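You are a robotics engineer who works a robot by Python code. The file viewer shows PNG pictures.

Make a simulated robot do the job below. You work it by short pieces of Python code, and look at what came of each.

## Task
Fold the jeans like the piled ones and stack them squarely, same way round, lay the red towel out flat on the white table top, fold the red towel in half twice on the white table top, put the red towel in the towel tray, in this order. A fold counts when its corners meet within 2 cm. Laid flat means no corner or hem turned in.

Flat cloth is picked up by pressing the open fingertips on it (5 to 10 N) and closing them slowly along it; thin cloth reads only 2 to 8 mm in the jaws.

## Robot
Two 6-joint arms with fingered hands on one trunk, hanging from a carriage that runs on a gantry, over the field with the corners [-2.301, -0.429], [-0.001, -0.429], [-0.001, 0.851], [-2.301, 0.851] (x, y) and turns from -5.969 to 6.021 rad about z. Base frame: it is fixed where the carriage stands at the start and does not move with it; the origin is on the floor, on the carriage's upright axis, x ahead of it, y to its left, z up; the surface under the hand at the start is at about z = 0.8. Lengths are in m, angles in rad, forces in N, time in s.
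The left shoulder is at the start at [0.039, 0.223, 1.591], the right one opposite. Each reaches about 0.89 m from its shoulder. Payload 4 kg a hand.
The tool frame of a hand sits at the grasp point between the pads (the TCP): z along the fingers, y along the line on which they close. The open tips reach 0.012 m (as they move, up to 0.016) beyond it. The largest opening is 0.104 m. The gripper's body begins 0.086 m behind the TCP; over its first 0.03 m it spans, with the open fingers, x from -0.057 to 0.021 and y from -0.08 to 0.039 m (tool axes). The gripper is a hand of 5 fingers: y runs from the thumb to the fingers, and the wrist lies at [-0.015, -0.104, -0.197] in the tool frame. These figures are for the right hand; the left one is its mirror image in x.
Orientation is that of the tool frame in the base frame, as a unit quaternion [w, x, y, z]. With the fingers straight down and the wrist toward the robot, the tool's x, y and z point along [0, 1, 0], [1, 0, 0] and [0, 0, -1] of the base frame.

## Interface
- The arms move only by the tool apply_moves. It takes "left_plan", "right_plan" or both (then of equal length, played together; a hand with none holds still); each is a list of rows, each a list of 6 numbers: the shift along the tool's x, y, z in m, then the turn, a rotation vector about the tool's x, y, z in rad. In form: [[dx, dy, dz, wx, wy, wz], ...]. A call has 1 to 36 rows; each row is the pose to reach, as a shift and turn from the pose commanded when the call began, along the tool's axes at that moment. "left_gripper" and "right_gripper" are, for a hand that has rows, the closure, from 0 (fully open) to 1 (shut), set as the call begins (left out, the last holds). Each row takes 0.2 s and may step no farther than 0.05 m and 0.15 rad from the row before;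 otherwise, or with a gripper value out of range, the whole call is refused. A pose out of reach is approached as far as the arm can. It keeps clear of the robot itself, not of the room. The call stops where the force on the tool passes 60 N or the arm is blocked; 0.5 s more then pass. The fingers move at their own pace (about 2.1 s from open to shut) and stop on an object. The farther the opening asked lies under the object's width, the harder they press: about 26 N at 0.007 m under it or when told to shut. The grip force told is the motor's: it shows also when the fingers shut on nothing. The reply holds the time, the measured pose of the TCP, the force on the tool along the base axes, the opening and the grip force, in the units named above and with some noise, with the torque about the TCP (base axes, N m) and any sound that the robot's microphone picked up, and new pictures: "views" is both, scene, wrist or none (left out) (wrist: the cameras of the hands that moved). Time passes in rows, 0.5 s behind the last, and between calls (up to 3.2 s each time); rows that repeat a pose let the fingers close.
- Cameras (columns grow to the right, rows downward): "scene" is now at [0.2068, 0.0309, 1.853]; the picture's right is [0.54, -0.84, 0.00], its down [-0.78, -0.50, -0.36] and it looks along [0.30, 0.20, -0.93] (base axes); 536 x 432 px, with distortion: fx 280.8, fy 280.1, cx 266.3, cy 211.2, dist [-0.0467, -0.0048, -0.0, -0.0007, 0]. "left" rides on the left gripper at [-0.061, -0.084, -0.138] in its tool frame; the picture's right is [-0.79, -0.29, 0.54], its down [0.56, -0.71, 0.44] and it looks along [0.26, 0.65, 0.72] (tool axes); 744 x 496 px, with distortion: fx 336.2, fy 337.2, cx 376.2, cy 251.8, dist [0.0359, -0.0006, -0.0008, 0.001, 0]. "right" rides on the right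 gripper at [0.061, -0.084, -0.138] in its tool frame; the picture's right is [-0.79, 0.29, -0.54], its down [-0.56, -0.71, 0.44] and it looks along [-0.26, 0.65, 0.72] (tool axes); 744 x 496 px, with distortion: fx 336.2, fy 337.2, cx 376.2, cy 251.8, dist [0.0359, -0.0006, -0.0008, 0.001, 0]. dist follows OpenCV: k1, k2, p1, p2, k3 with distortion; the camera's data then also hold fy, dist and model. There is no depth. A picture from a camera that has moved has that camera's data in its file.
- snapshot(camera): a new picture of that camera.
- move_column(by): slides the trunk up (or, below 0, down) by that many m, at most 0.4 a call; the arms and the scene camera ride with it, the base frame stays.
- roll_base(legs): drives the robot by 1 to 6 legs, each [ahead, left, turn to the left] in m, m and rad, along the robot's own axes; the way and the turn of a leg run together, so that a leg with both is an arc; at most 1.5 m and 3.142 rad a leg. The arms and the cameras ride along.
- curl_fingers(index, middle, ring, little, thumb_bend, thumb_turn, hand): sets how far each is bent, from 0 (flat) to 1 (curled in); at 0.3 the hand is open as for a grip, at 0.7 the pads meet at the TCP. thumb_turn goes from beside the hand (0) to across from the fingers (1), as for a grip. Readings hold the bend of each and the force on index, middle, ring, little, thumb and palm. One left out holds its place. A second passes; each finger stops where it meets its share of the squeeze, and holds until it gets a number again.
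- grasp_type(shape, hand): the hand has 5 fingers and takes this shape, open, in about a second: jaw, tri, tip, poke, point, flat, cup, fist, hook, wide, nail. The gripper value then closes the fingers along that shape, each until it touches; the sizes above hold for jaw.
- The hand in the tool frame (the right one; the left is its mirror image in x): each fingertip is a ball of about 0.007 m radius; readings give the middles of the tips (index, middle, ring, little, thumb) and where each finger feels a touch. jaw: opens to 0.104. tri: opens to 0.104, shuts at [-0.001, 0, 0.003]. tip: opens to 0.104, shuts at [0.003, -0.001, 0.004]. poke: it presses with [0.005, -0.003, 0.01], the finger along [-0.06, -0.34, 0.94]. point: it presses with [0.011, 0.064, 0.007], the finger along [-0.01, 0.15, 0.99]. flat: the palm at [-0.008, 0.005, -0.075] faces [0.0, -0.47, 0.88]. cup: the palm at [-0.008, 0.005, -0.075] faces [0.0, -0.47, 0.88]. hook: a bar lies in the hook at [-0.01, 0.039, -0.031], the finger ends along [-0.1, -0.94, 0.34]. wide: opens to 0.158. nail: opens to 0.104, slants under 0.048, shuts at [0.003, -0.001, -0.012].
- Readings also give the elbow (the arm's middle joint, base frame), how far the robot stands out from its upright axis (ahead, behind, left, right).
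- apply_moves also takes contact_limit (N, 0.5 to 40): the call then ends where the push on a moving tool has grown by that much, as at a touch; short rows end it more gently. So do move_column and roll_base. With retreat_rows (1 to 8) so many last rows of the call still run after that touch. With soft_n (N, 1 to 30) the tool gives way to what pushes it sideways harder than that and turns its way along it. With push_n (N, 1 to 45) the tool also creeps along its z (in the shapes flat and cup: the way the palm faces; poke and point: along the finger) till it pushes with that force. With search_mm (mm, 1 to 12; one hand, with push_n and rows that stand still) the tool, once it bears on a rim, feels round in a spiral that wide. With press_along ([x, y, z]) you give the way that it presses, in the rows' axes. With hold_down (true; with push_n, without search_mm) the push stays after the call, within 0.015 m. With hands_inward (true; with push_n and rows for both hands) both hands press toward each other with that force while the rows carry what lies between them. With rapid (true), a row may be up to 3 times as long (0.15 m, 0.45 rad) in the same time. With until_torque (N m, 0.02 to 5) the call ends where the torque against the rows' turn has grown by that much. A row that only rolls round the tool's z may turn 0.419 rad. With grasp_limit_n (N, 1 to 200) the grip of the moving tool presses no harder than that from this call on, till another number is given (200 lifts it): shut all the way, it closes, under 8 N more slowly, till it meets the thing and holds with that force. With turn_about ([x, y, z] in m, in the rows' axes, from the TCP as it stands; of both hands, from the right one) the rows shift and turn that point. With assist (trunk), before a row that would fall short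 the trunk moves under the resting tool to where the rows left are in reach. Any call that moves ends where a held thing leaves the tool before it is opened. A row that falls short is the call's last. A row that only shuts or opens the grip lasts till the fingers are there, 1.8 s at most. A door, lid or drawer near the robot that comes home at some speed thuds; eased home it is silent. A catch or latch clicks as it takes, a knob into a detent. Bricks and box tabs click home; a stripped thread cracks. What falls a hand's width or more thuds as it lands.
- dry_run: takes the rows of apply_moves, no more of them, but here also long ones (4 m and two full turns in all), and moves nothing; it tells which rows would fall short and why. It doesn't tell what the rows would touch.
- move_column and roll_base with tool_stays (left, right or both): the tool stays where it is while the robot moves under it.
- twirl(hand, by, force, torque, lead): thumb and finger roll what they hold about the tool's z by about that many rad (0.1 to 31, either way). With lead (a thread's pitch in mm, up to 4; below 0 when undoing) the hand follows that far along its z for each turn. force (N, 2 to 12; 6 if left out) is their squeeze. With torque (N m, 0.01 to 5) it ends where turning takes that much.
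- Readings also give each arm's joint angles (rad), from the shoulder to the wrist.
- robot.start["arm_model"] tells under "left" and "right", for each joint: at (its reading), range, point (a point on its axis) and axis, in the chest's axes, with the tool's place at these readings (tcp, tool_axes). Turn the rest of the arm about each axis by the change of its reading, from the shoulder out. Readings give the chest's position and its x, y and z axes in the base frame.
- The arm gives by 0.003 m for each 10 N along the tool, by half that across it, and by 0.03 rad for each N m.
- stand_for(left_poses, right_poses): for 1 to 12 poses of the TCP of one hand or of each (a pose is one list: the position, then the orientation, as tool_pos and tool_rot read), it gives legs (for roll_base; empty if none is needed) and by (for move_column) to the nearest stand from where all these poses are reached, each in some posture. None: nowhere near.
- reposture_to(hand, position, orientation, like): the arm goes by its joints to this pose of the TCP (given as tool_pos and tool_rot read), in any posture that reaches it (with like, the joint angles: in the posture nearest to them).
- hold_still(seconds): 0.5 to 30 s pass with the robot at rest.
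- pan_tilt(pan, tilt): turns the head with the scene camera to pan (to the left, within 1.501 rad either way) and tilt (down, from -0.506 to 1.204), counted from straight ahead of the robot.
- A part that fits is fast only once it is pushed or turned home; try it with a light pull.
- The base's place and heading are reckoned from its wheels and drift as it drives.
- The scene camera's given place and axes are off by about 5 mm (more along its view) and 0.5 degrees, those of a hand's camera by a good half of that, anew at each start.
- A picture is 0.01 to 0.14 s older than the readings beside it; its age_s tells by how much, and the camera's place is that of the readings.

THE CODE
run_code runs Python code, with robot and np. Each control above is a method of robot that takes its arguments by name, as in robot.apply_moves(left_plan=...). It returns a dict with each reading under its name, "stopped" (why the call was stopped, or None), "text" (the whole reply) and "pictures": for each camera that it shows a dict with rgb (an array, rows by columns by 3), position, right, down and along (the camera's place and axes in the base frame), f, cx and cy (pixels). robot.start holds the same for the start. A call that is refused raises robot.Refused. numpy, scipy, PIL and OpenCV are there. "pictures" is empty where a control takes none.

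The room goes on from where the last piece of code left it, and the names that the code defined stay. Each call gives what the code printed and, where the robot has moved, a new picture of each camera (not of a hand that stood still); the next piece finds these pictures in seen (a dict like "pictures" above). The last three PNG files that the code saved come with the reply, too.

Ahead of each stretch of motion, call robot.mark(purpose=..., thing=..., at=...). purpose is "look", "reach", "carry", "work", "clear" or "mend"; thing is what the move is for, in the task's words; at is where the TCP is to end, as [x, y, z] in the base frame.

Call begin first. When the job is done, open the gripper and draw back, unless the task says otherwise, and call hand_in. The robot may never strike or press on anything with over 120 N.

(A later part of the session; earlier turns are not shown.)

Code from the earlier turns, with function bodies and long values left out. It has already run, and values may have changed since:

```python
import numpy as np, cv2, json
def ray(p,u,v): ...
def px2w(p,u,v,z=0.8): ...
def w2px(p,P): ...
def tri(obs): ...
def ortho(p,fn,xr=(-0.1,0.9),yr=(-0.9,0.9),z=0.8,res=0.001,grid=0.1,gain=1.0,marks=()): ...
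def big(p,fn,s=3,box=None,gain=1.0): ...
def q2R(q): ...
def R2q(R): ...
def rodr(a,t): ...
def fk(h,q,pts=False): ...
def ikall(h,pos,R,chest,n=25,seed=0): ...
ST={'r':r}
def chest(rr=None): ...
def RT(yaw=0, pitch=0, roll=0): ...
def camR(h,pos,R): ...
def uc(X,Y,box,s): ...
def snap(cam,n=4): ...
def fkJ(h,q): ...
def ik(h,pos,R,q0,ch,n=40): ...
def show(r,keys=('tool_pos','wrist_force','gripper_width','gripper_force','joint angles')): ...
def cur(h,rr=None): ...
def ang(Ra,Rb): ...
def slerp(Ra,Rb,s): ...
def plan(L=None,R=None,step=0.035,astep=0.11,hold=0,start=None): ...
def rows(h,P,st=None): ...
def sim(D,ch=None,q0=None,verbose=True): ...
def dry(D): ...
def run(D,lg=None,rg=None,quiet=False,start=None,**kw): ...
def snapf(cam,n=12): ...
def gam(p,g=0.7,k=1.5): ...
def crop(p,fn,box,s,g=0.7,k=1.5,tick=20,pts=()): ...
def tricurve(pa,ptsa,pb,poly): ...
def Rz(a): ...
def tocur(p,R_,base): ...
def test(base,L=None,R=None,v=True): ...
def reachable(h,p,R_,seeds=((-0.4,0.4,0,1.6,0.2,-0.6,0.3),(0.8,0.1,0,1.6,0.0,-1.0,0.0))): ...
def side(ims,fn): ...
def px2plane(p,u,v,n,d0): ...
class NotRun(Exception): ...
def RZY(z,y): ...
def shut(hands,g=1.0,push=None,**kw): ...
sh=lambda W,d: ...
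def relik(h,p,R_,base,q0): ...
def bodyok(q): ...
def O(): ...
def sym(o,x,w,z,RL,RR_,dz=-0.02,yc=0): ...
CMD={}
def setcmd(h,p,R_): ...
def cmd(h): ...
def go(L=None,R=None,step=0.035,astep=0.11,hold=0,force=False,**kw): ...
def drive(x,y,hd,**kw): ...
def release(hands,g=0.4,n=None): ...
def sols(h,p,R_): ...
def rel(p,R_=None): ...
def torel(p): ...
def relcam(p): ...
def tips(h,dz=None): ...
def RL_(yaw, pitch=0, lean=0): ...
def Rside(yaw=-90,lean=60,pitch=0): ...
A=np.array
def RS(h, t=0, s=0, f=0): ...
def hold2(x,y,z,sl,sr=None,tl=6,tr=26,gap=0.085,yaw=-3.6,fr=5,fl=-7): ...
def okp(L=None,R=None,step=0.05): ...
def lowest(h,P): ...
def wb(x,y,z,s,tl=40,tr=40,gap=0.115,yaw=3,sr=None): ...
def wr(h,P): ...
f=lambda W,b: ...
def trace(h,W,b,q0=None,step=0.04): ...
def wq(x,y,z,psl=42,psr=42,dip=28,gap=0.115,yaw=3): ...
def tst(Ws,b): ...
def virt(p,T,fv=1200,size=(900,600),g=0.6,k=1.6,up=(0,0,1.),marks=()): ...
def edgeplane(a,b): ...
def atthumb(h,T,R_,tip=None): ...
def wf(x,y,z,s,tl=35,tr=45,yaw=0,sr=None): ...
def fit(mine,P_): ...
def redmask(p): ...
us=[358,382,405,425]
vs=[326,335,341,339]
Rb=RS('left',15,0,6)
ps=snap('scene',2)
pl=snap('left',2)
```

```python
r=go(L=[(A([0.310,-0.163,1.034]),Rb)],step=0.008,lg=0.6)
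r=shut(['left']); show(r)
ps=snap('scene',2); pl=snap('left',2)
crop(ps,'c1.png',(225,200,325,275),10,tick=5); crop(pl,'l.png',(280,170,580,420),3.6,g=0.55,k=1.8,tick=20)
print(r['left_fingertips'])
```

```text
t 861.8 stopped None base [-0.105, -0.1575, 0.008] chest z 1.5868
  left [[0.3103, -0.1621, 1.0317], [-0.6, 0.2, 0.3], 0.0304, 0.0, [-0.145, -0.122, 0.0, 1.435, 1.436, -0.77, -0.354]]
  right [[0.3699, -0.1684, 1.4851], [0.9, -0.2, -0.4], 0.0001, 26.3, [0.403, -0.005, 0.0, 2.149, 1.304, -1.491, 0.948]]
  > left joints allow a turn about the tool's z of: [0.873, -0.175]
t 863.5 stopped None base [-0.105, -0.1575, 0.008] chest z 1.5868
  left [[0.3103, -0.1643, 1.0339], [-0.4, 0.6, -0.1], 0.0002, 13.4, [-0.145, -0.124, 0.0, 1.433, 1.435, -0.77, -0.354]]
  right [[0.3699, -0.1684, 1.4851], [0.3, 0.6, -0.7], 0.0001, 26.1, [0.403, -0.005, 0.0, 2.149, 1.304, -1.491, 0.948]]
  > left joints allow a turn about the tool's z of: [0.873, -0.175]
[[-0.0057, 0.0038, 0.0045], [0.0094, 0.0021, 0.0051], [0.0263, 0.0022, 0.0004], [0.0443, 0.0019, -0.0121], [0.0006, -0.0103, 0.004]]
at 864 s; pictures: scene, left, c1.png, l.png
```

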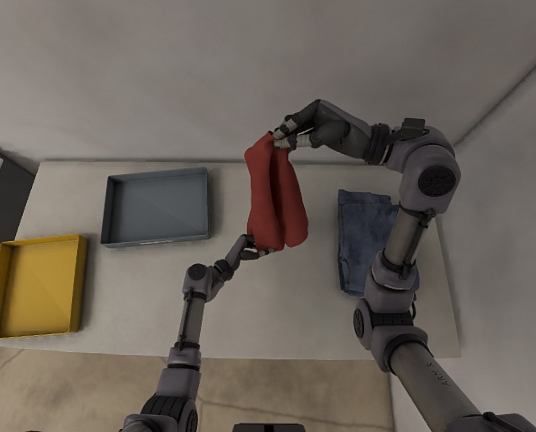

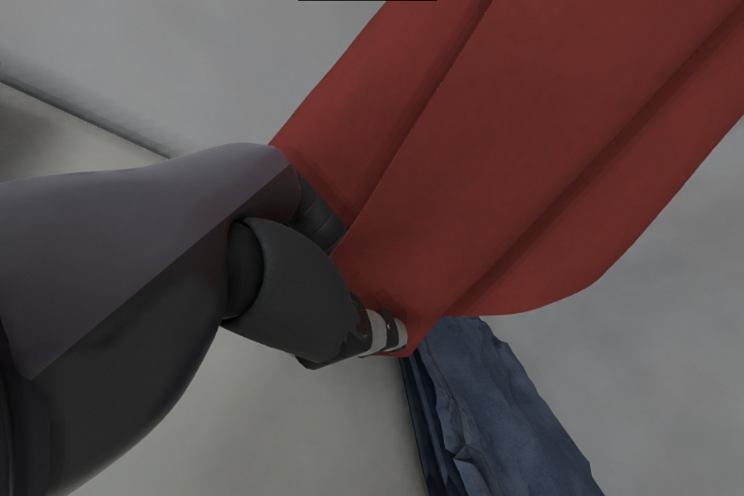

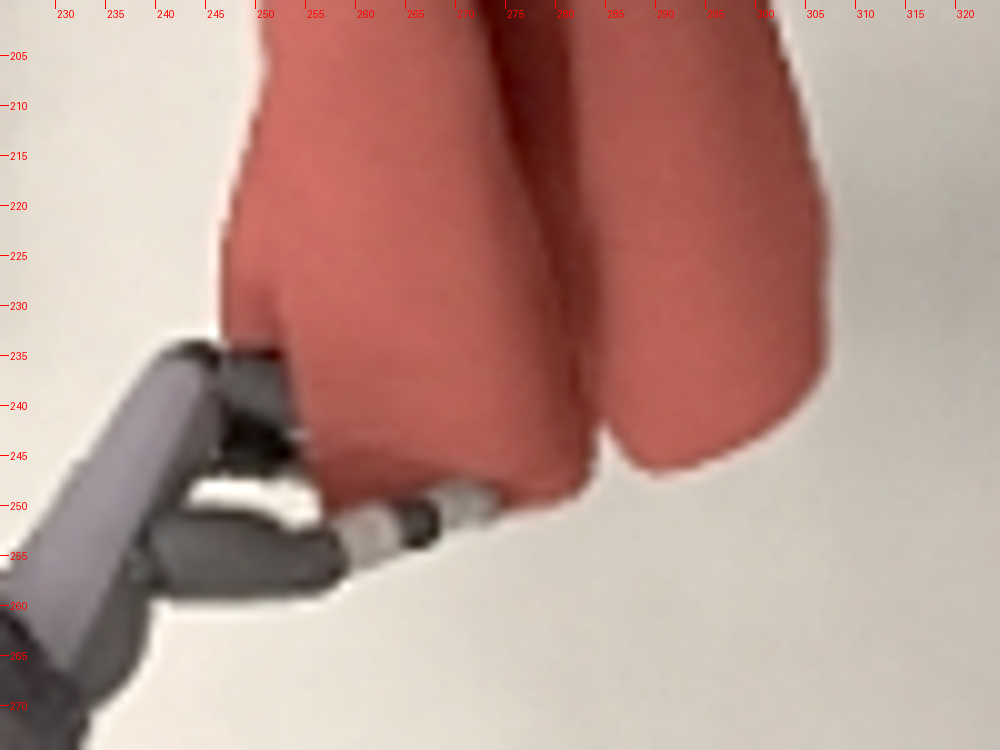

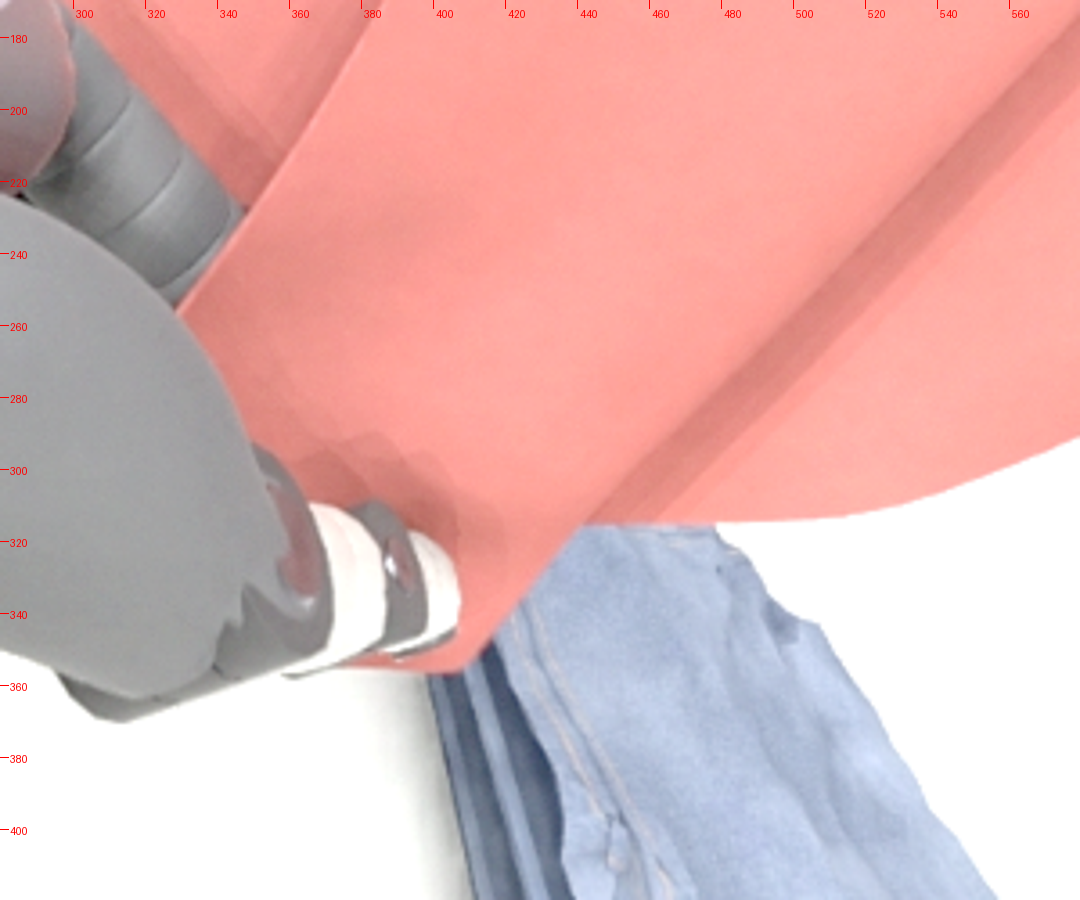

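```python
robot.mark(purpose='work',thing='red towel',at=[0.31,0.06,1.25])
L=[(A([0.30,-0.08,1.17]),RS('left',35,0,0)),(A([0.31,0.06,1.25]),RS('left',65,0,0))]
R=[(A([0.34,-0.29,1.42]),RS('right',12,0,-8)),(A([0.31,-0.375,1.25]),RS('right',20,0,0))]
print(okp(L,R))
r=go(L=L,R=R,step=0.03,hold=3)
ps=snap('scene',3); pl=snap('left',2); pr=snap('right',2)
crop(ps,'c1.png',(110,150,420,330),3.6,tick=10)
print(r['left_mean force'],r['right_mean force'])
```

```text
every row is in reach
t 864.3 stopped stopped in row 1 (left hand): the force on the tool passed its limit at 94 N (the readings are from after the stop); the commanded pose is now the measured one base [-0.1049, -0.1574, 0.008] chest z 1.5868
  left [[0.3117, -0.1634, 1.0327], [1.0, 0.5, 0.6], 0.0002, 26.0, [-0.145, -0.122, 0.0, 1.433, 1.435, -0.771, -0.356]]
  right [[0.3701, -0.168, 1.485], [-0.4, 0.1, -0.2], 0.0001, 25.6, [0.403, -0.005, 0.0, 2.147, 1.306, -1.491, 0.946]]
  > left joints allow a turn about the tool's z of: [0.873, -0.175]
  > right joints allow a turn about the tool's z of: [0.698, -2.094]
  > stops so far: 1, the hardest at 94 N
  > stopped in row 1 (left hand): the force on the tool passed its limit at 94 N (the readings are from after the stop); the commanded pose is now the measured one
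Traceback (most recent call last):
  File "code262", line 9, in <module>
    print(r['left_mean force'],r['right_mean force'])
          ~^^^^^^^^^^^^^^^^^^^
KeyError: 'left_mean force'
at 865 s; hardest force stop 94 N; pictures: scene, c1.png
```

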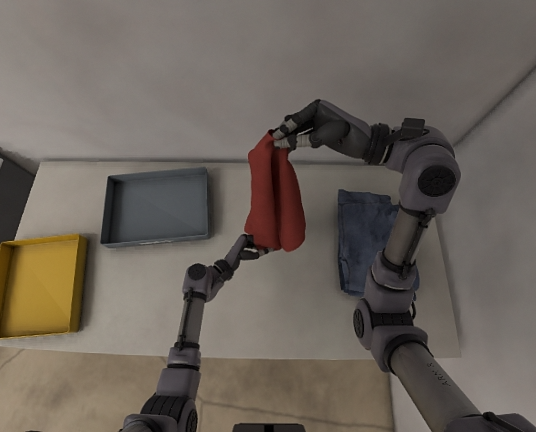

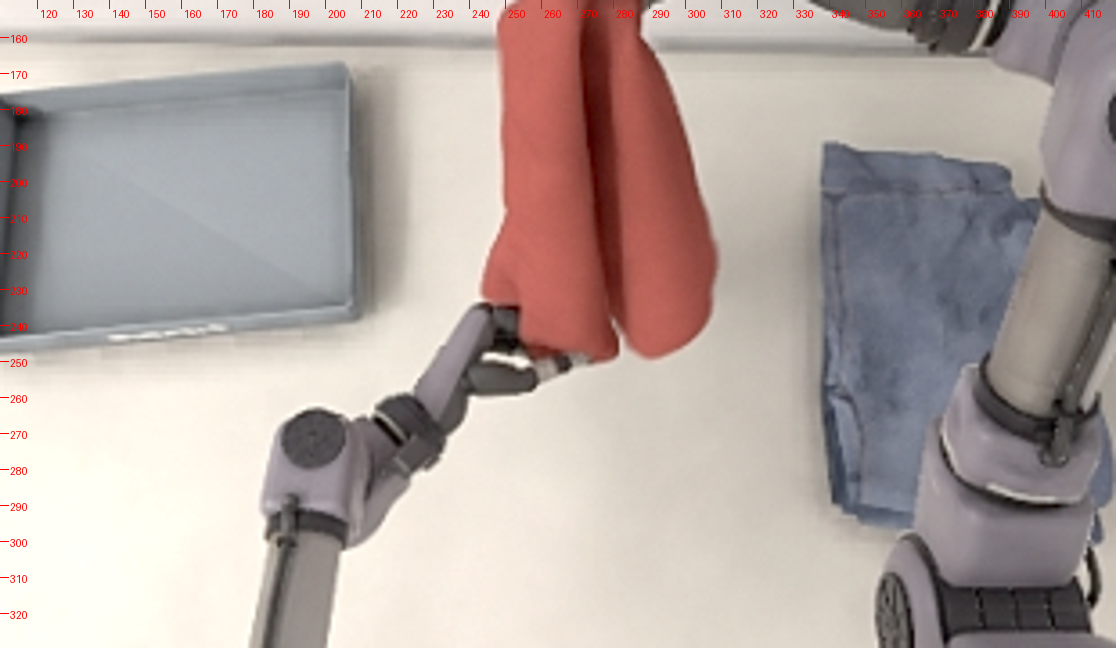

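```python
print(r['text'])
pl=snap('left',3); crop(pl,'l.png',(200,120,620,420),2.7,g=0.55,k=1.8,tick=20)
```

```text
t: 864.3
left_tool_pos: [0.3117, -0.1634, 1.0327]
left_tool_rot: [0.453, 0.531, 0.589, -0.407]
left_wrist_force: [1.0, 0.5, 0.6]
left_wrist_torque: [0.0, -0.02, -0.07]
left_gripper_width: 0.0002
left_gripper_force: 26.0
left_shape: jaw
left_bend: [0.69, 0.71, 0.72, 0.72, 0.7, 1.0]
left_finger forces: [0.0, 0.0, 0.0, 0.1, 0.1, 0.1]
left_fingertips: [[-0.0062, 0.0034, 0.004], [0.01, 0.0033, 0.0053], [0.026, -0.0003, -0.0003], [0.0431, 0.0003, -0.0127], [0.0015, -0.0068, 0.0029]]
left_joint angles: [-0.145, -0.122, 0.0, 1.433, 1.435, -0.771, -0.356]
left_elbow: [-0.0851, 0.0279, 1.2436]
right_tool_pos: [0.3701, -0.168, 1.485]
right_tool_rot: [-0.56, 0.413, 0.613, 0.375]
right_wrist_force: [-0.4, 0.1, -0.2]
right_wrist_torque: [-0.04, 0.02, 0.07]
right_gripper_width: 0.0001
right_gripper_force: 25.6
right_shape: jaw
right_bend: [0.7, 0.7, 0.72, 0.72, 0.7, 1.0]
right_finger forces: [0.1, 0.0, 0.0, 0.1, 0.0, 0.0]
right_fingertips: [[0.0061, 0.0025, 0.0038], [-0.0098, 0.0033, 0.0048], [-0.0264, -0.0001, 0.0008], [-0.0428, 0.0016, -0.0122], [-0.0017, -0.0046, 0.003]]
right_joint angles: [0.403, -0.005, 0.0, 2.147, 1.306, -1.491, 0.946]
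right_elbow: [0.0999, -0.3768, 1.2802]
left joints allow a turn about the tool's z of: [0.873, -0.175]
right joints allow a turn about the tool's z of: [0.698, -2.094]
trunk travel left (down, up): [-0.76, 0.04]
robot x, y, heading: [-0.1049, -0.1574, 0.008]
stands out: [0.546, 0.094, 0.285, 0.284]
chest position: [-0.1046, -0.1562, 1.5868]
chest axes: [[1.0, 0.0062, 0.0001], [-0.0062, 1.0, 0.0002], [-0.0001, -0.0002, 1.0]]
head pan, tilt: [-0.002, 1.201]
stops so far: 1, the hardest at 94 N
stopped in row 1 (left hand): the force on the tool passed its limit at 94 N (the readings are from after the stop); the commanded pose is now the measured one
at 867 s; pictures: l.png
```

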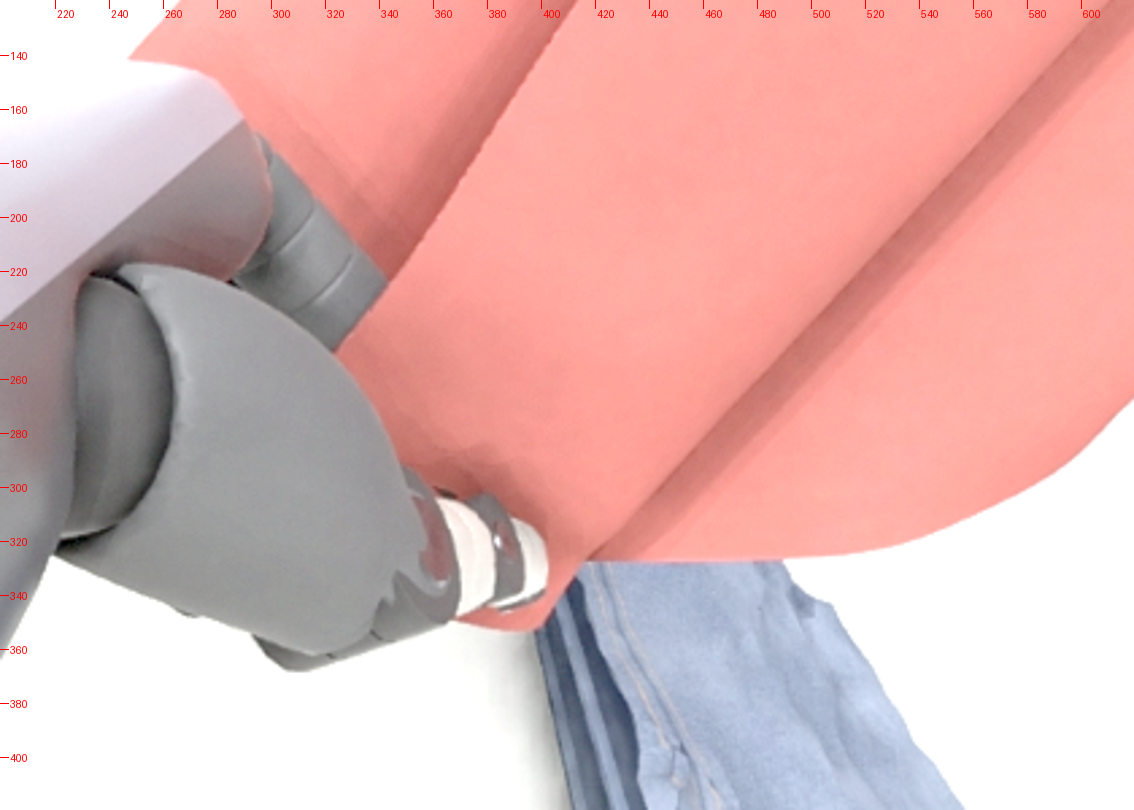

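```python
def shut(hands,g=1.0,push=None,fmin=22,**kw):
    w=max(ST['r'][h+'_gripper_width'] for h in hands); n=int(np.clip(np.ceil((w/0.104*2.1+0.4)/0.2),2,14))
    a={}
    for h in hands: a[h+'_plan']=[[0.]*6]*n; a[h+'_gripper']=g
    if push: a['push_n']=push
    r=robot.apply_moves(**a,**kw); ST['r']=r
    for i in range(4):
        if g==1.0 and (max(r[h+'_gripper_width'] for h in hands)>0.012 or min(r[h+'_gripper_force'] for h in hands)<fmin): r=robot.hold_still(seconds=0.6); ST['r']=r
    return r
CMD.clear()
L=[(A([0.305,-0.145,1.065]),RS('left',20,0,4)),(A([0.30,-0.08,1.17]),RS('left',35,0,0)),(A([0.31,0.06,1.25]),RS('left',65,0,0))]
R=[(A([0.363,-0.195,1.47]),RS('right',7,0,-19)),(A([0.34,-0.29,1.42]),RS('right',12,0,-8)),(A([0.31,-0.375,1.25]),RS('right',20,0,0))]
r=go(L=L,R=R,step=[0.012,0.028,0.028],hold=3)
ps=snap('scene',3); pl=snap('left',2); pr=snap('right',2)
crop(ps,'c1.png',(110,150,420,330),3.6,tick=10)
print(r.get('left_mean force'),r.get('right_mean force'))
```

```text
t 870.9 stopped None base [-0.105, -0.1575, 0.008] chest z 1.5868
  left [[0.3074, 0.0596, 1.2511], [0.2, 0.0, -0.7], 0.0002, 26.7, [-0.087, 0.222, 0.0, 2.403, 0.503, -1.548, 0.436]]
  right [[0.3097, -0.3745, 1.249], [0.5, 0.3, 0.3], 0.0001, 25.9, [-0.323, 0.833, 0.0, 2.115, 1.731, -0.593, 0.347]]
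  > left joints allow a turn about the tool's z of: [2.094, -0.524]
  > right joints allow a turn about the tool's z of: [1.745, -2.094]
  > stops so far: 1, the hardest at 94 N
[0.09, -0.05, -0.18] [-0.21, 0.47, -0.53]
at 871 s; pictures: scene, right, left, c1.png
```

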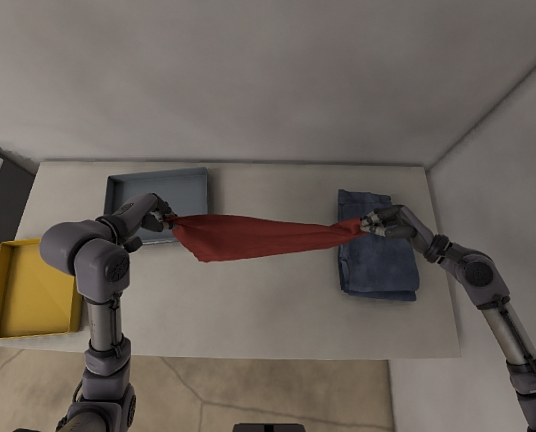

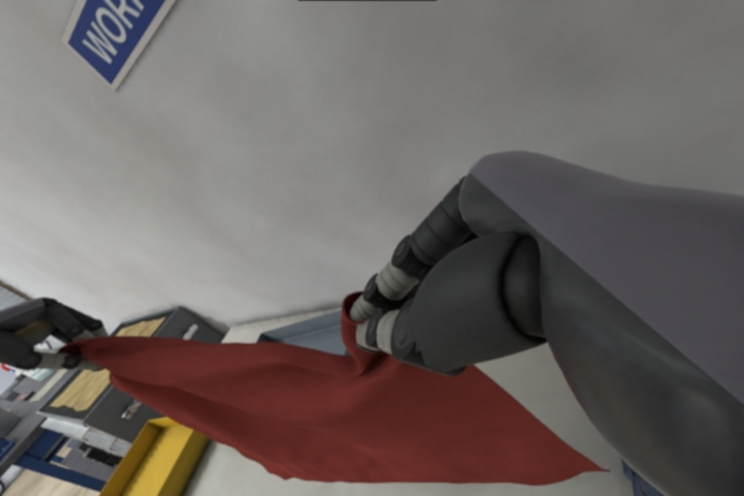

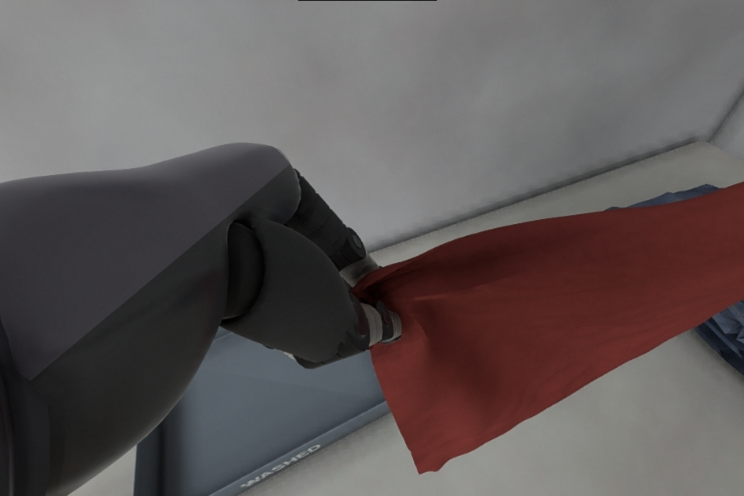

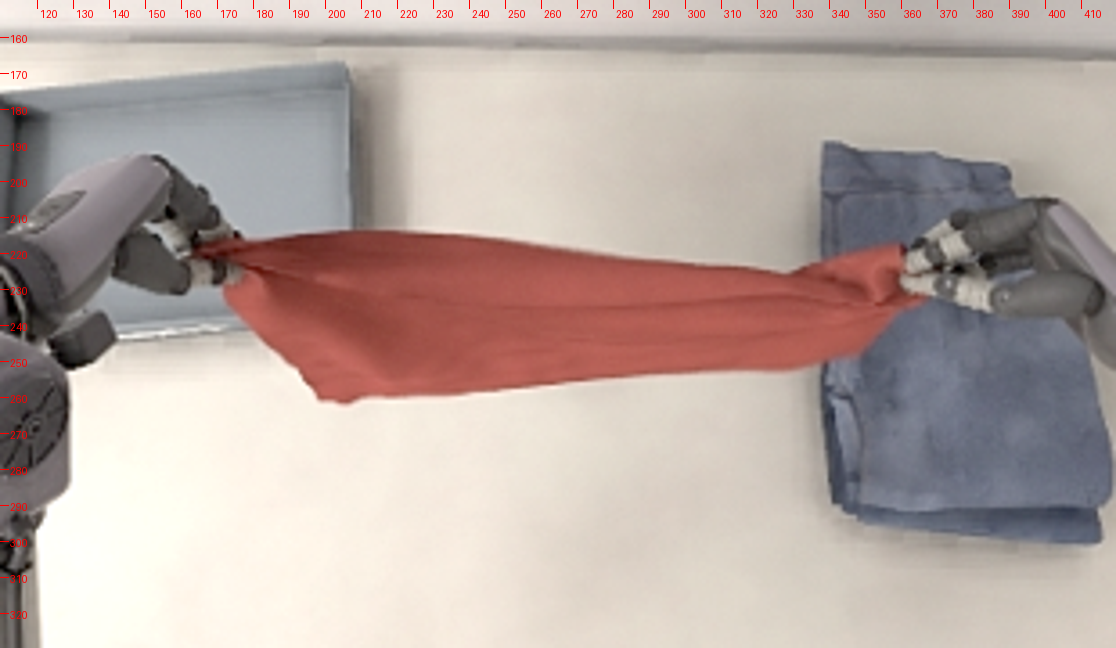

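```python
print('C',tri([(ps,198,260.5),(pl,420,473)]))
print('D',tri([(ps,349,247.5),(pr,609,470)]),tri([(ps,352,243),(pr,609,470)]))
I1,bk=virt(pr,(0.31,-0.2,1.15),fv=500,size=(900,700)); I1.save('v1.png')
```

```text
C (array([0.288, 0.069, 0.944]), [0.002554057419989726, 0.0025540574199898855])
D (array([ 0.339, -0.423,  0.963]), [0.007110029129296613, 0.007110029129296462]) (array([ 0.341, -0.426,  0.983]), [0.0006154359495209009, 0.0006154359495207539])
at 871 s; pictures: v1.png
```

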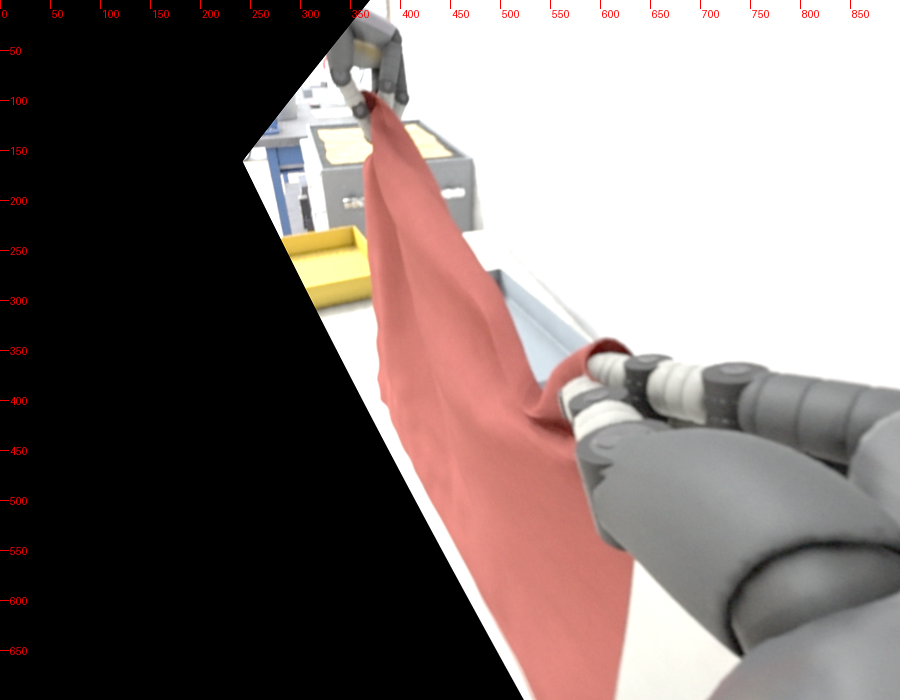

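```python
g=ps['rgb'].astype(float).mean(2); sat=ps['rgb'][...,0].astype(float)-ps['rgb'][...,2]
for u in (150,200,260,320):
    col=sat[345:370,u-4:u+5].mean(1); k=np.argmax(np.diff(col)); print(u,345+k+0.5,px2w(ps,u,345+k+0.5,0.801).round(3))
def two(xl,xr,y0,z,sl,tl,tr,gap=0.44,sr=None):
    return (A([xl,y0+gap/2,z]),RS('left',tl,sl,0)),(A([xr,y0-gap/2,z]),RS('right',tr,sl if sr is None else sr,0))
cz=1.447
for tl,s in ((45,45),(55,40),(40,55)):
    W=[two(-0.05,-0.07,0,1.0,s*0.6,tl+5,25)]
    print(tl,s); test((-0.47,0,0.008,cz),[w[0] for w in W],[w[1] for w in W])
    W=[two(0.21,0.18,0,0.92,s,tl,25),two(0.315,0.285,0,0.85,s,tl,25)]
    test((-0.2,0,0.008,cz),[w[0] for w in W],[w[1] for w in W])
    print(lowest('left',W[-1][0]).min(),lowest('right',W[-1][1]).min(),wr('left',W[-1][0]),wr('right',W[-1][1]))
```

```text
150 355.5 [-0.009  0.24   0.801]
200 356.5 [-0.009  0.069  0.801]
260 358.5 [-0.013 -0.134  0.801]
320 359.5 [-0.016 -0.336  0.801]
45 45
 sim left n 4 maxdq 0.14 end [ 0.03  0.3   0.    1.92  0.83 -1.57  0.58] min|q5| 1.55 bad []
 sim right n 4 maxdq 0.14 end [-0.18  0.55  0.    1.89  1.35 -1.11  0.66] min|q5| 0.73 bad []
   every row is in reach
 sim left n 9 maxdq 0.60 end [ 0.73  0.15  0.    0.39  0.74 -1.27  0.14] min|q5| 1.27 bad [(8, 0.019)]
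 sim right n 9 maxdq 0.47 end [ 0.47  0.25  0.    0.69  1.14 -1.28  0.27] min|q5| 0.73 bad []
   left hand would fall short: row 9 (row 9: the arm is stretched; short by 0.009 m and 0.0 rad; the last pose is in reach with the trunk moved by -0.1 m; with assist the robot looks for a place from which the rows are in reach)
0.81 0.796 [0.332 0.37  1.015] [ 0.261 -0.405  0.973]
55 40
 sim left n 3 maxdq 0.17 end [ 0.05  0.19  0.    1.96  0.6  -1.67  0.45] min|q5| 1.59 bad []
 sim right n 3 maxdq 0.17 end [-0.2   0.55  0.    1.9   1.36 -1.06  0.61] min|q5| 0.76 bad []
   every row is in reach
 sim left n 8 maxdq 0.50 end [ 0.64  0.1   0.    0.59  0.59 -1.28  0.13] min|q5| 1.28 bad []
 sim right n 8 maxdq 0.42 end [ 0.41  0.26  0.    0.77  1.19 -1.24  0.23] min|q5| 0.74 bad []
   every row is in reach
0.82 0.796 [0.334 0.345 1.034] [ 0.25  -0.405  0.97 ]
40 55
 sim left n 5 maxdq 0.13 end [ 0.06  0.33  0.    1.86  0.93 -1.6   0.66] min|q5| 1.55 bad []
 sim right n 5 maxdq 0.13 end [-0.15  0.53  0.    1.88  1.32 -1.2   0.76] min|q5| 0.72 bad []
   every row is in reach
 sim left n 10 maxdq 0.71 end [ 0.91  0.15  0.    0.03  0.75 -1.27  0.15] min|q5| 1.27 bad [(9, 0.034)]
 sim right n 10 maxdq 0.34 end [ 0.47  0.24  0.    0.72  1.05 -1.4   0.46] min|q5| 0.73 bad [(9, 0.003)]
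   left hand would fall short: row 10 (row 10: the arm is stretched; short by 0.033 m and 0.0 rad; the last pose is in reach with the trunk moved by -0.15 m; with assist the robot looks for a place from which the rows are in reach)
0.805 0.796 [0.35  0.381 1.001] [ 0.282 -0.405  0.975]
at 873 s; pictures: scene
```

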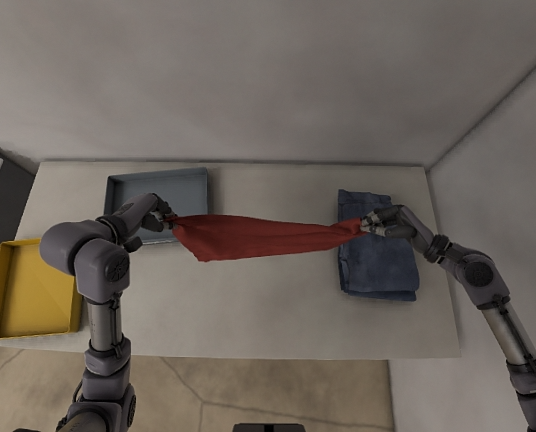

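```python
robot.mark(purpose='carry',thing='red towel',at=[-0.05,0.22,1.0])
r=drive(-0.48,0.0,0.008); CMD.clear(); show(r)
r=robot.move_column(by=-0.14); ST['r']=r; CMD.clear()
w=two(-0.045,-0.075,0,1.0,25,58,28)
r=go(L=[w[0]],R=[w[1]],step=0.03,hold=1)
ps=snap('scene',3); pl=snap('left',2); pr=snap('right',2)
crop(ps,'c1.png',(110,170,420,350),3.6,tick=10)
```

```text
t 875.6 stopped None base [-0.4758, 0.0024, 0.005] chest z 1.5853
  left [[-0.0662, 0.2182, 1.2505], [-0.6, -0.3, -1.3], 0.0002, 25.8, [-0.087, 0.222, 0.0, 2.403, 0.503, -1.546, 0.436]]
  right [[-0.0649, -0.2151, 1.2501], [0.5, 0.8, 0.0], 0.0001, 25.9, [-0.323, 0.836, 0.0, 2.117, 1.731, -0.592, 0.347]]
  > stops so far: 1, the hardest at 94 N
t 880.3 stopped None base [-0.4763, 0.0026, 0.005] chest z 1.4475
  left [[-0.0442, 0.218, 0.9993], [0.0, -0.4, -0.2], 0.0002, 26.2, [0.094, 0.19, 0.0, 1.899, 0.628, -1.663, 0.459]]
  right [[-0.0751, -0.22, 1.0007], [0.1, 0.9, -0.8], 0.0001, 25.6, [-0.175, 0.539, 0.0, 1.901, 1.306, -1.117, 0.635]]
  > left joints allow a turn about the tool's z of: [1.745, -0.698]
  > right joints allow a turn about the tool's z of: [1.047, -1.745]
  > stops so far: 1, the hardest at 94 N
at 881 s; pictures: scene, right, left, c1.png
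```

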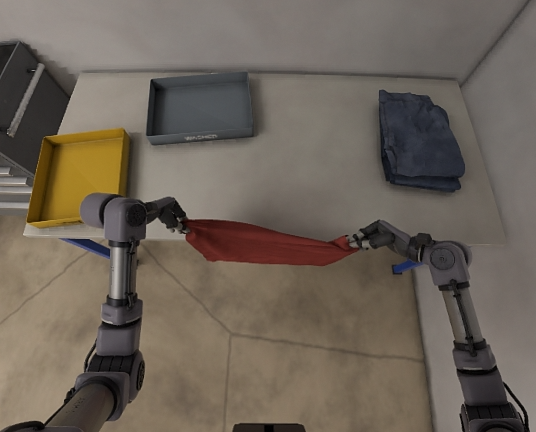

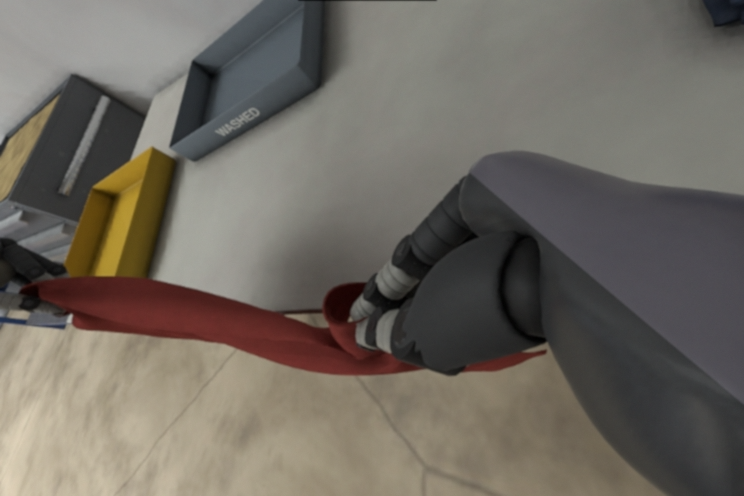

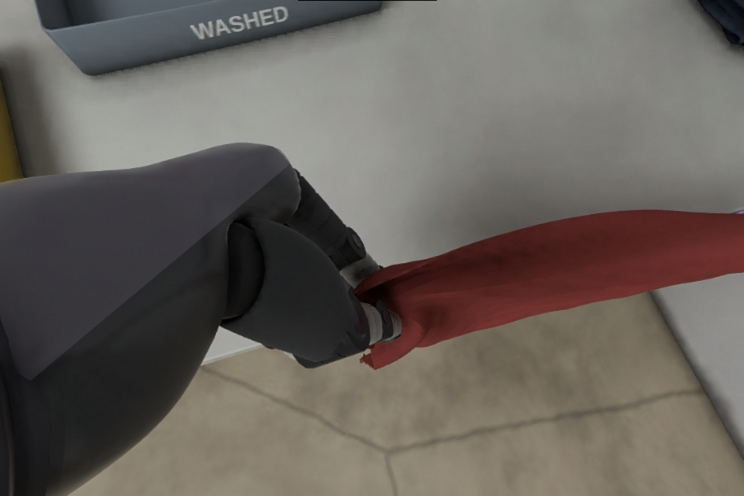

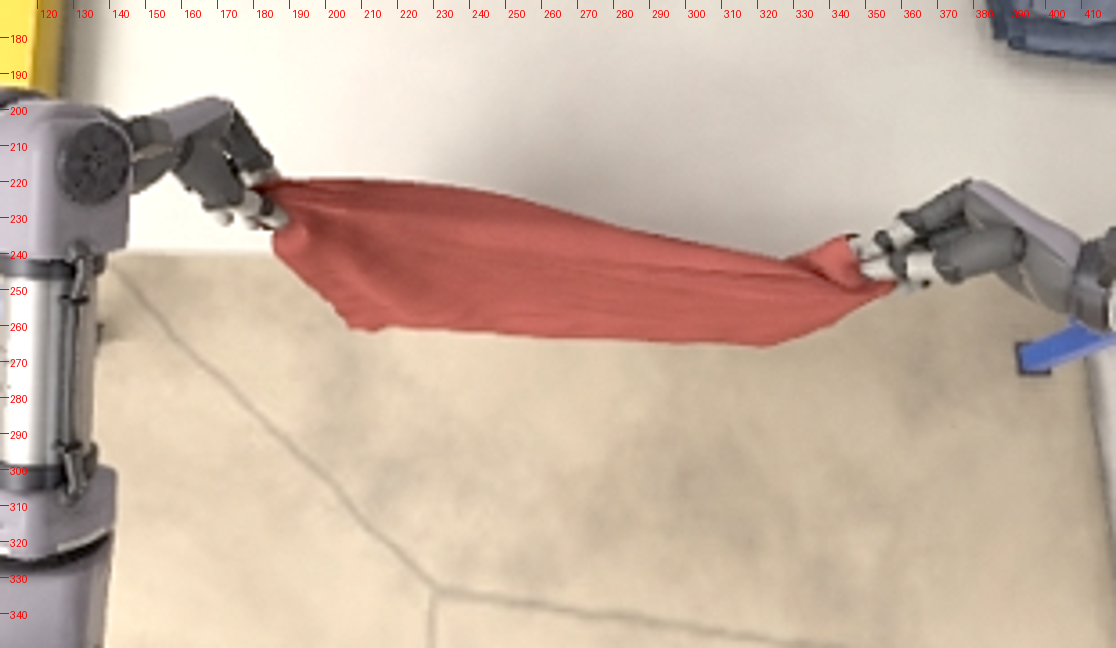

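```python
robot.mark(purpose='work',thing='red towel',at=[0.27,0.22,0.91])
w=two(-0.005,-0.035,0,0.915,42,55,30)
r=go(L=[w[0]],R=[w[1]],step=0.03)
r=drive(-0.20,0.0026,0.005); CMD.clear(); show(r)
ps=snap('scene',3); pl=snap('left',2); pr=snap('right',2)
ortho(gam(ps,0.6,1.5),'o.png',xr=(-0.1,0.5),yr=(-0.45,0.45),z=0.803,res=0.0008,grid=0.05)
```

```text
t 882.1 stopped None base [-0.4763, 0.0026, 0.005] chest z 1.4475
  left [[-0.0024, 0.2193, 0.914], [-0.3, -1.2, -0.2], 0.0002, 26.0, [0.375, 0.129, 0.0, 1.244, 0.595, -1.623, 0.37]]
  right [[-0.0342, -0.2195, 0.9159], [0.8, 0.3, -0.4], 0.0001, 25.6, [0.145, 0.325, 0.0, 1.393, 1.108, -1.408, 0.579]]
  > left joints allow a turn about the tool's z of: [0.873, -1.222]
  > right joints allow a turn about the tool's z of: [1.222, -1.047]
  > stops so far: 1, the hardest at 94 N
t 884.4 stopped None base [-0.2011, 0.006, 0.011] chest z 1.4483
  left [[0.2761, 0.2205, 0.9152], [-0.3, -0.3, -0.6], 0.0002, 25.8, [0.38, 0.127, 0.0, 1.234, 0.595, -1.627, 0.37]]
  right [[0.2443, -0.2178, 0.9156], [1.0, 0.8, 0.6], 0.0001, 26.1, [0.143, 0.325, 0.0, 1.395, 1.107, -1.408, 0.579]]
  > stops so far: 1, the hardest at 94 N
at 885 s; pictures: scene, right, left, o.png
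```

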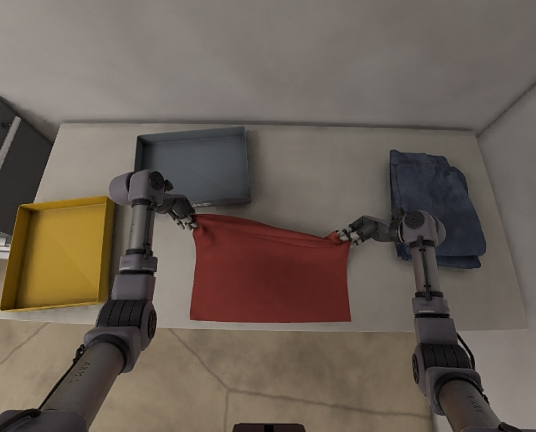

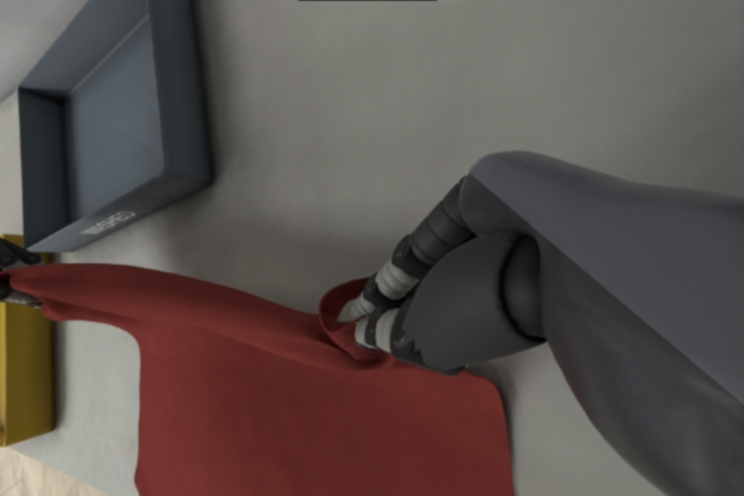

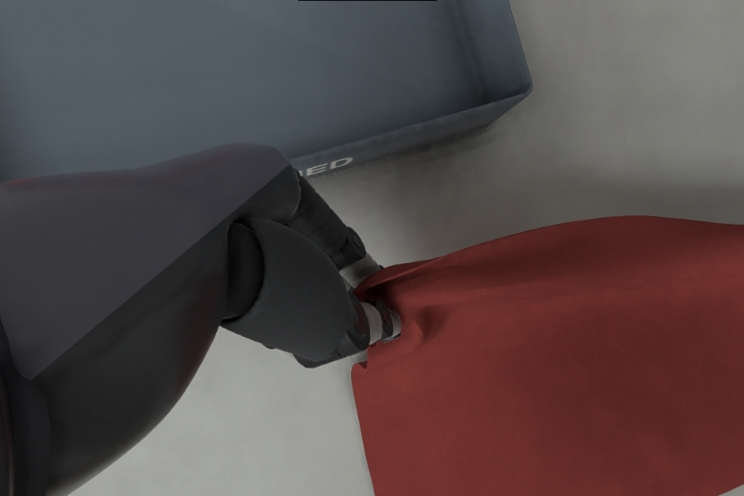

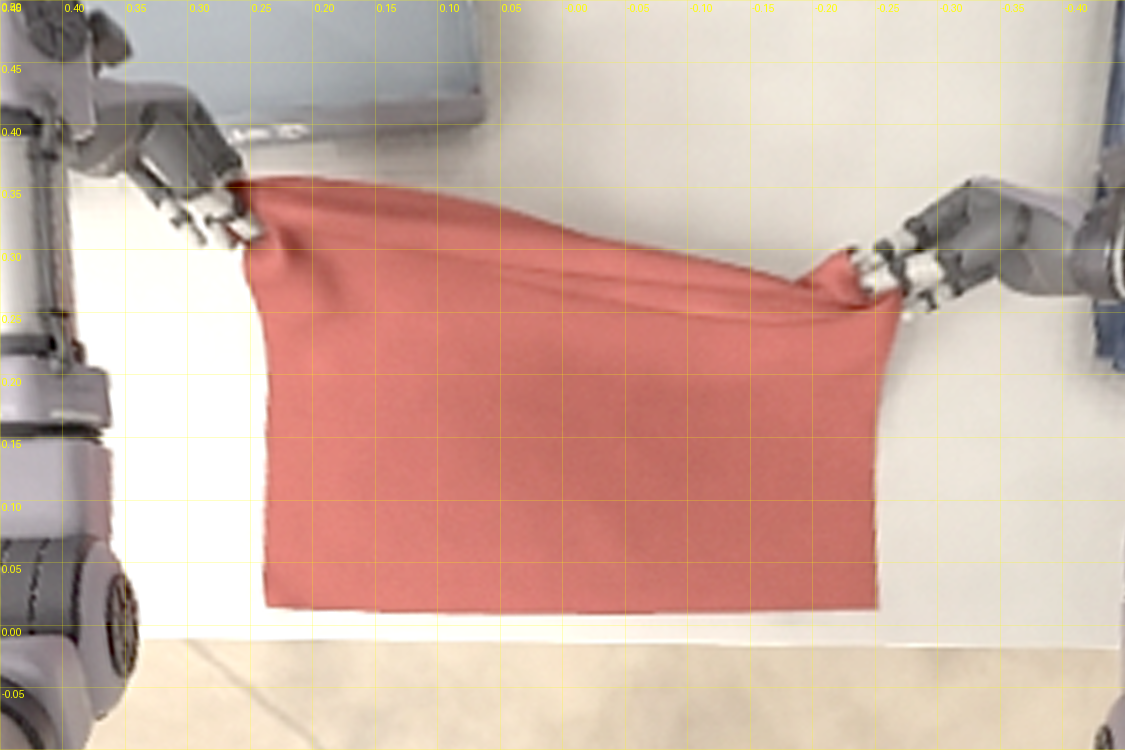

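```python
print(px2w(pr,140,345,0.803).round(3),px2w(pr,497,385,0.803).round(3))
robot.mark(purpose='work',thing='red towel',at=[0.305,0.217,0.86])
L=[(A([0.305,0.217,0.86]),RS('left',52,40,0))]; R=[(A([0.278,-0.218,0.86]),RS('right',33,45,0))]
print(lowest('left',L[0]).min(),lowest('right',R[0]).min())
r=go(L=L,R=R,step=0.012,contact_limit=5)
ps=snap('scene',3); pl=snap('left',2); pr=snap('right',2)
ortho(gam(ps,0.6,1.5),'o.png',xr=(-0.1,0.5),yr=(-0.45,0.45),z=0.803,res=0.0008,grid=0.05)
```

```text
[0.198 0.231 0.803] [ 0.187 -0.252  0.803]
0.827 0.811
t 888.5 stopped None base [-0.2006, 0.006, 0.011] chest z 1.4483
  left [[0.3047, 0.2179, 0.8597], [-0.6, 0.6, -1.0], 0.0002, 25.9, [0.525, 0.117, 0.0, 0.819, 0.63, -1.36, 0.216]]
  right [[0.2784, -0.2196, 0.8603], [0.0, 0.8, 0.2], 0.0001, 25.7, [0.405, 0.239, 0.0, 0.883, 0.995, -1.36, 0.347]]
  > left joints allow a turn about the tool's z of: [0.349, -0.873]
  > right joints allow a turn about the tool's z of: [0.873, -0.349]
  > stops so far: 1, the hardest at 94 N
at 889 s; pictures: scene, right, left, o.png
```

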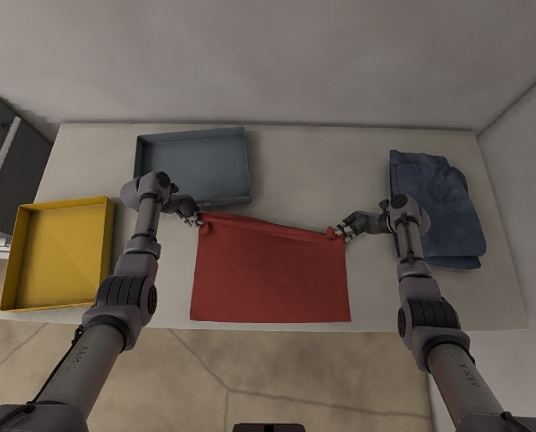

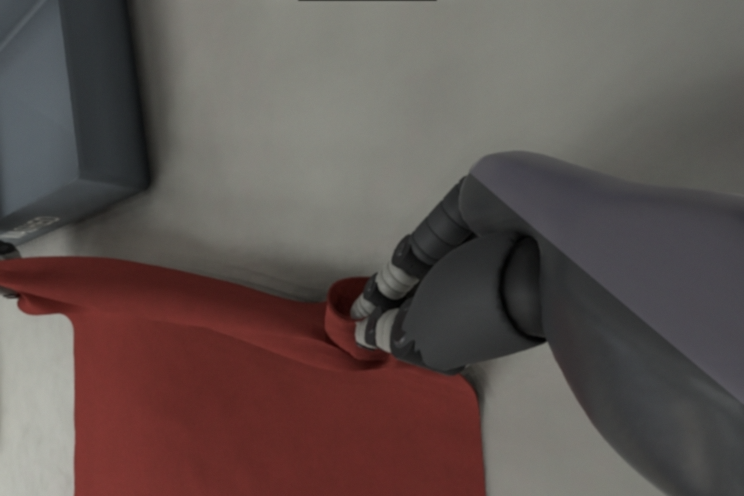

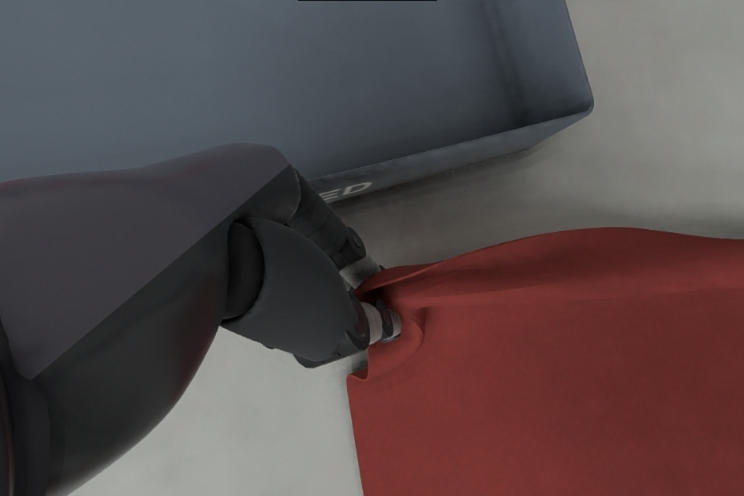

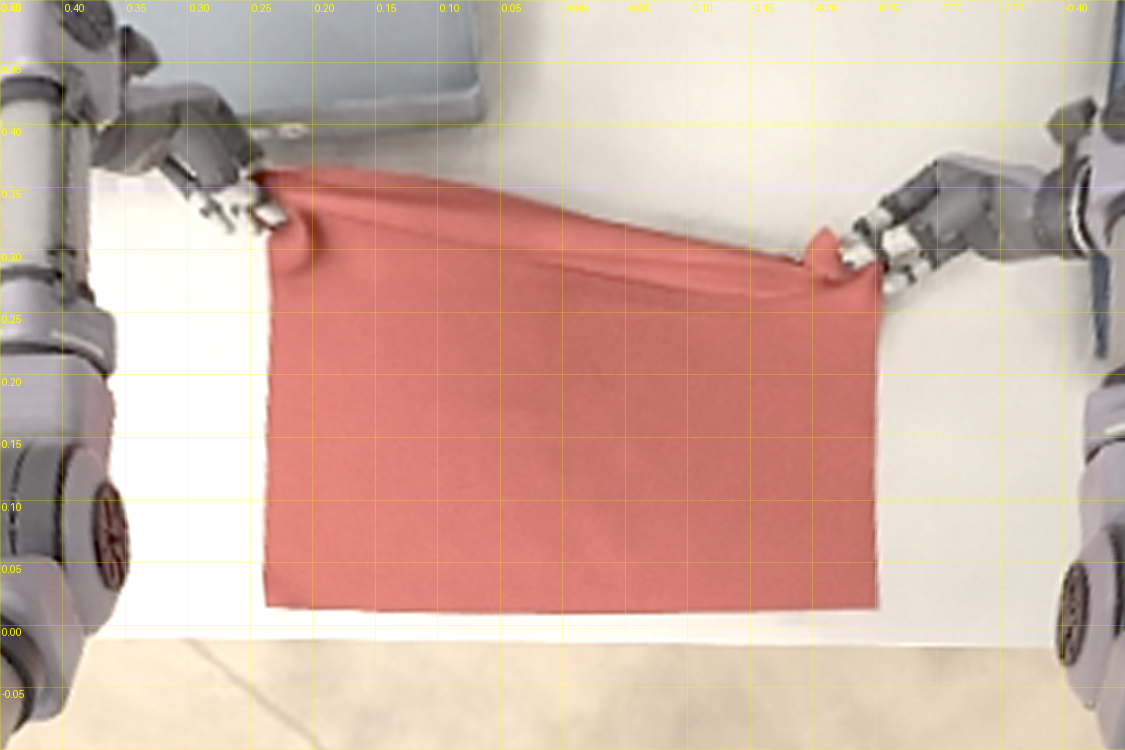

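```python
robot.mark(purpose='clear',thing='red towel',at=[0.28,0.31,0.93])
r=release(['left','right'],g=0.7,n=3)
pL,RL=cur('left'); pR,RR=cur('right')
L=[(pL+A([-0.004,0.045,0.002]),RL),(pL+A([-0.012,0.08,0.025]),RL),(pL+A([-0.06,0.09,0.10]),RS('left',60,20,0))]
R=[(pR+A([0.0,-0.04,0.008]),RR),(pR+A([0,-0.065,0.035]),RR),(pR+A([-0.04,-0.075,0.11]),RS('right',50,20,0))]
r=go(L=L,R=R,step=[0.015,0.02,0.03],lg=0.68,rg=0.68)
ps=snap('scene',4); pl=snap('left',2); pr=snap('right',2)
ortho(gam(ps,0.6,1.5),'o.png',xr=(-0.1,0.5),yr=(-0.45,0.45),z=0.803,res=0.0008,grid=0.05)
```

```text
t 892.6 stopped None base [-0.2006, 0.006, 0.011] chest z 1.4483
  left [[0.244, 0.3077, 0.9599], [0.0, 1.0, -0.3], 0.0328, 0.2, [0.054, 0.426, 0.0, 1.737, 0.831, -1.396, 0.323]]
  right [[0.2375, -0.2964, 0.9706], [-0.3, 0.2, 0.4], 0.0348, 0.1, [-0.023, 0.543, 0.0, 1.763, 1.059, -1.267, 0.41]]
  > left joints allow a turn about the tool's z of: [1.571, -1.222]
  > right joints allow a turn about the tool's z of: [1.222, -1.571]
  > stops so far: 1, the hardest at 94 N
at 893 s; pictures: scene, right, left, o.png
```

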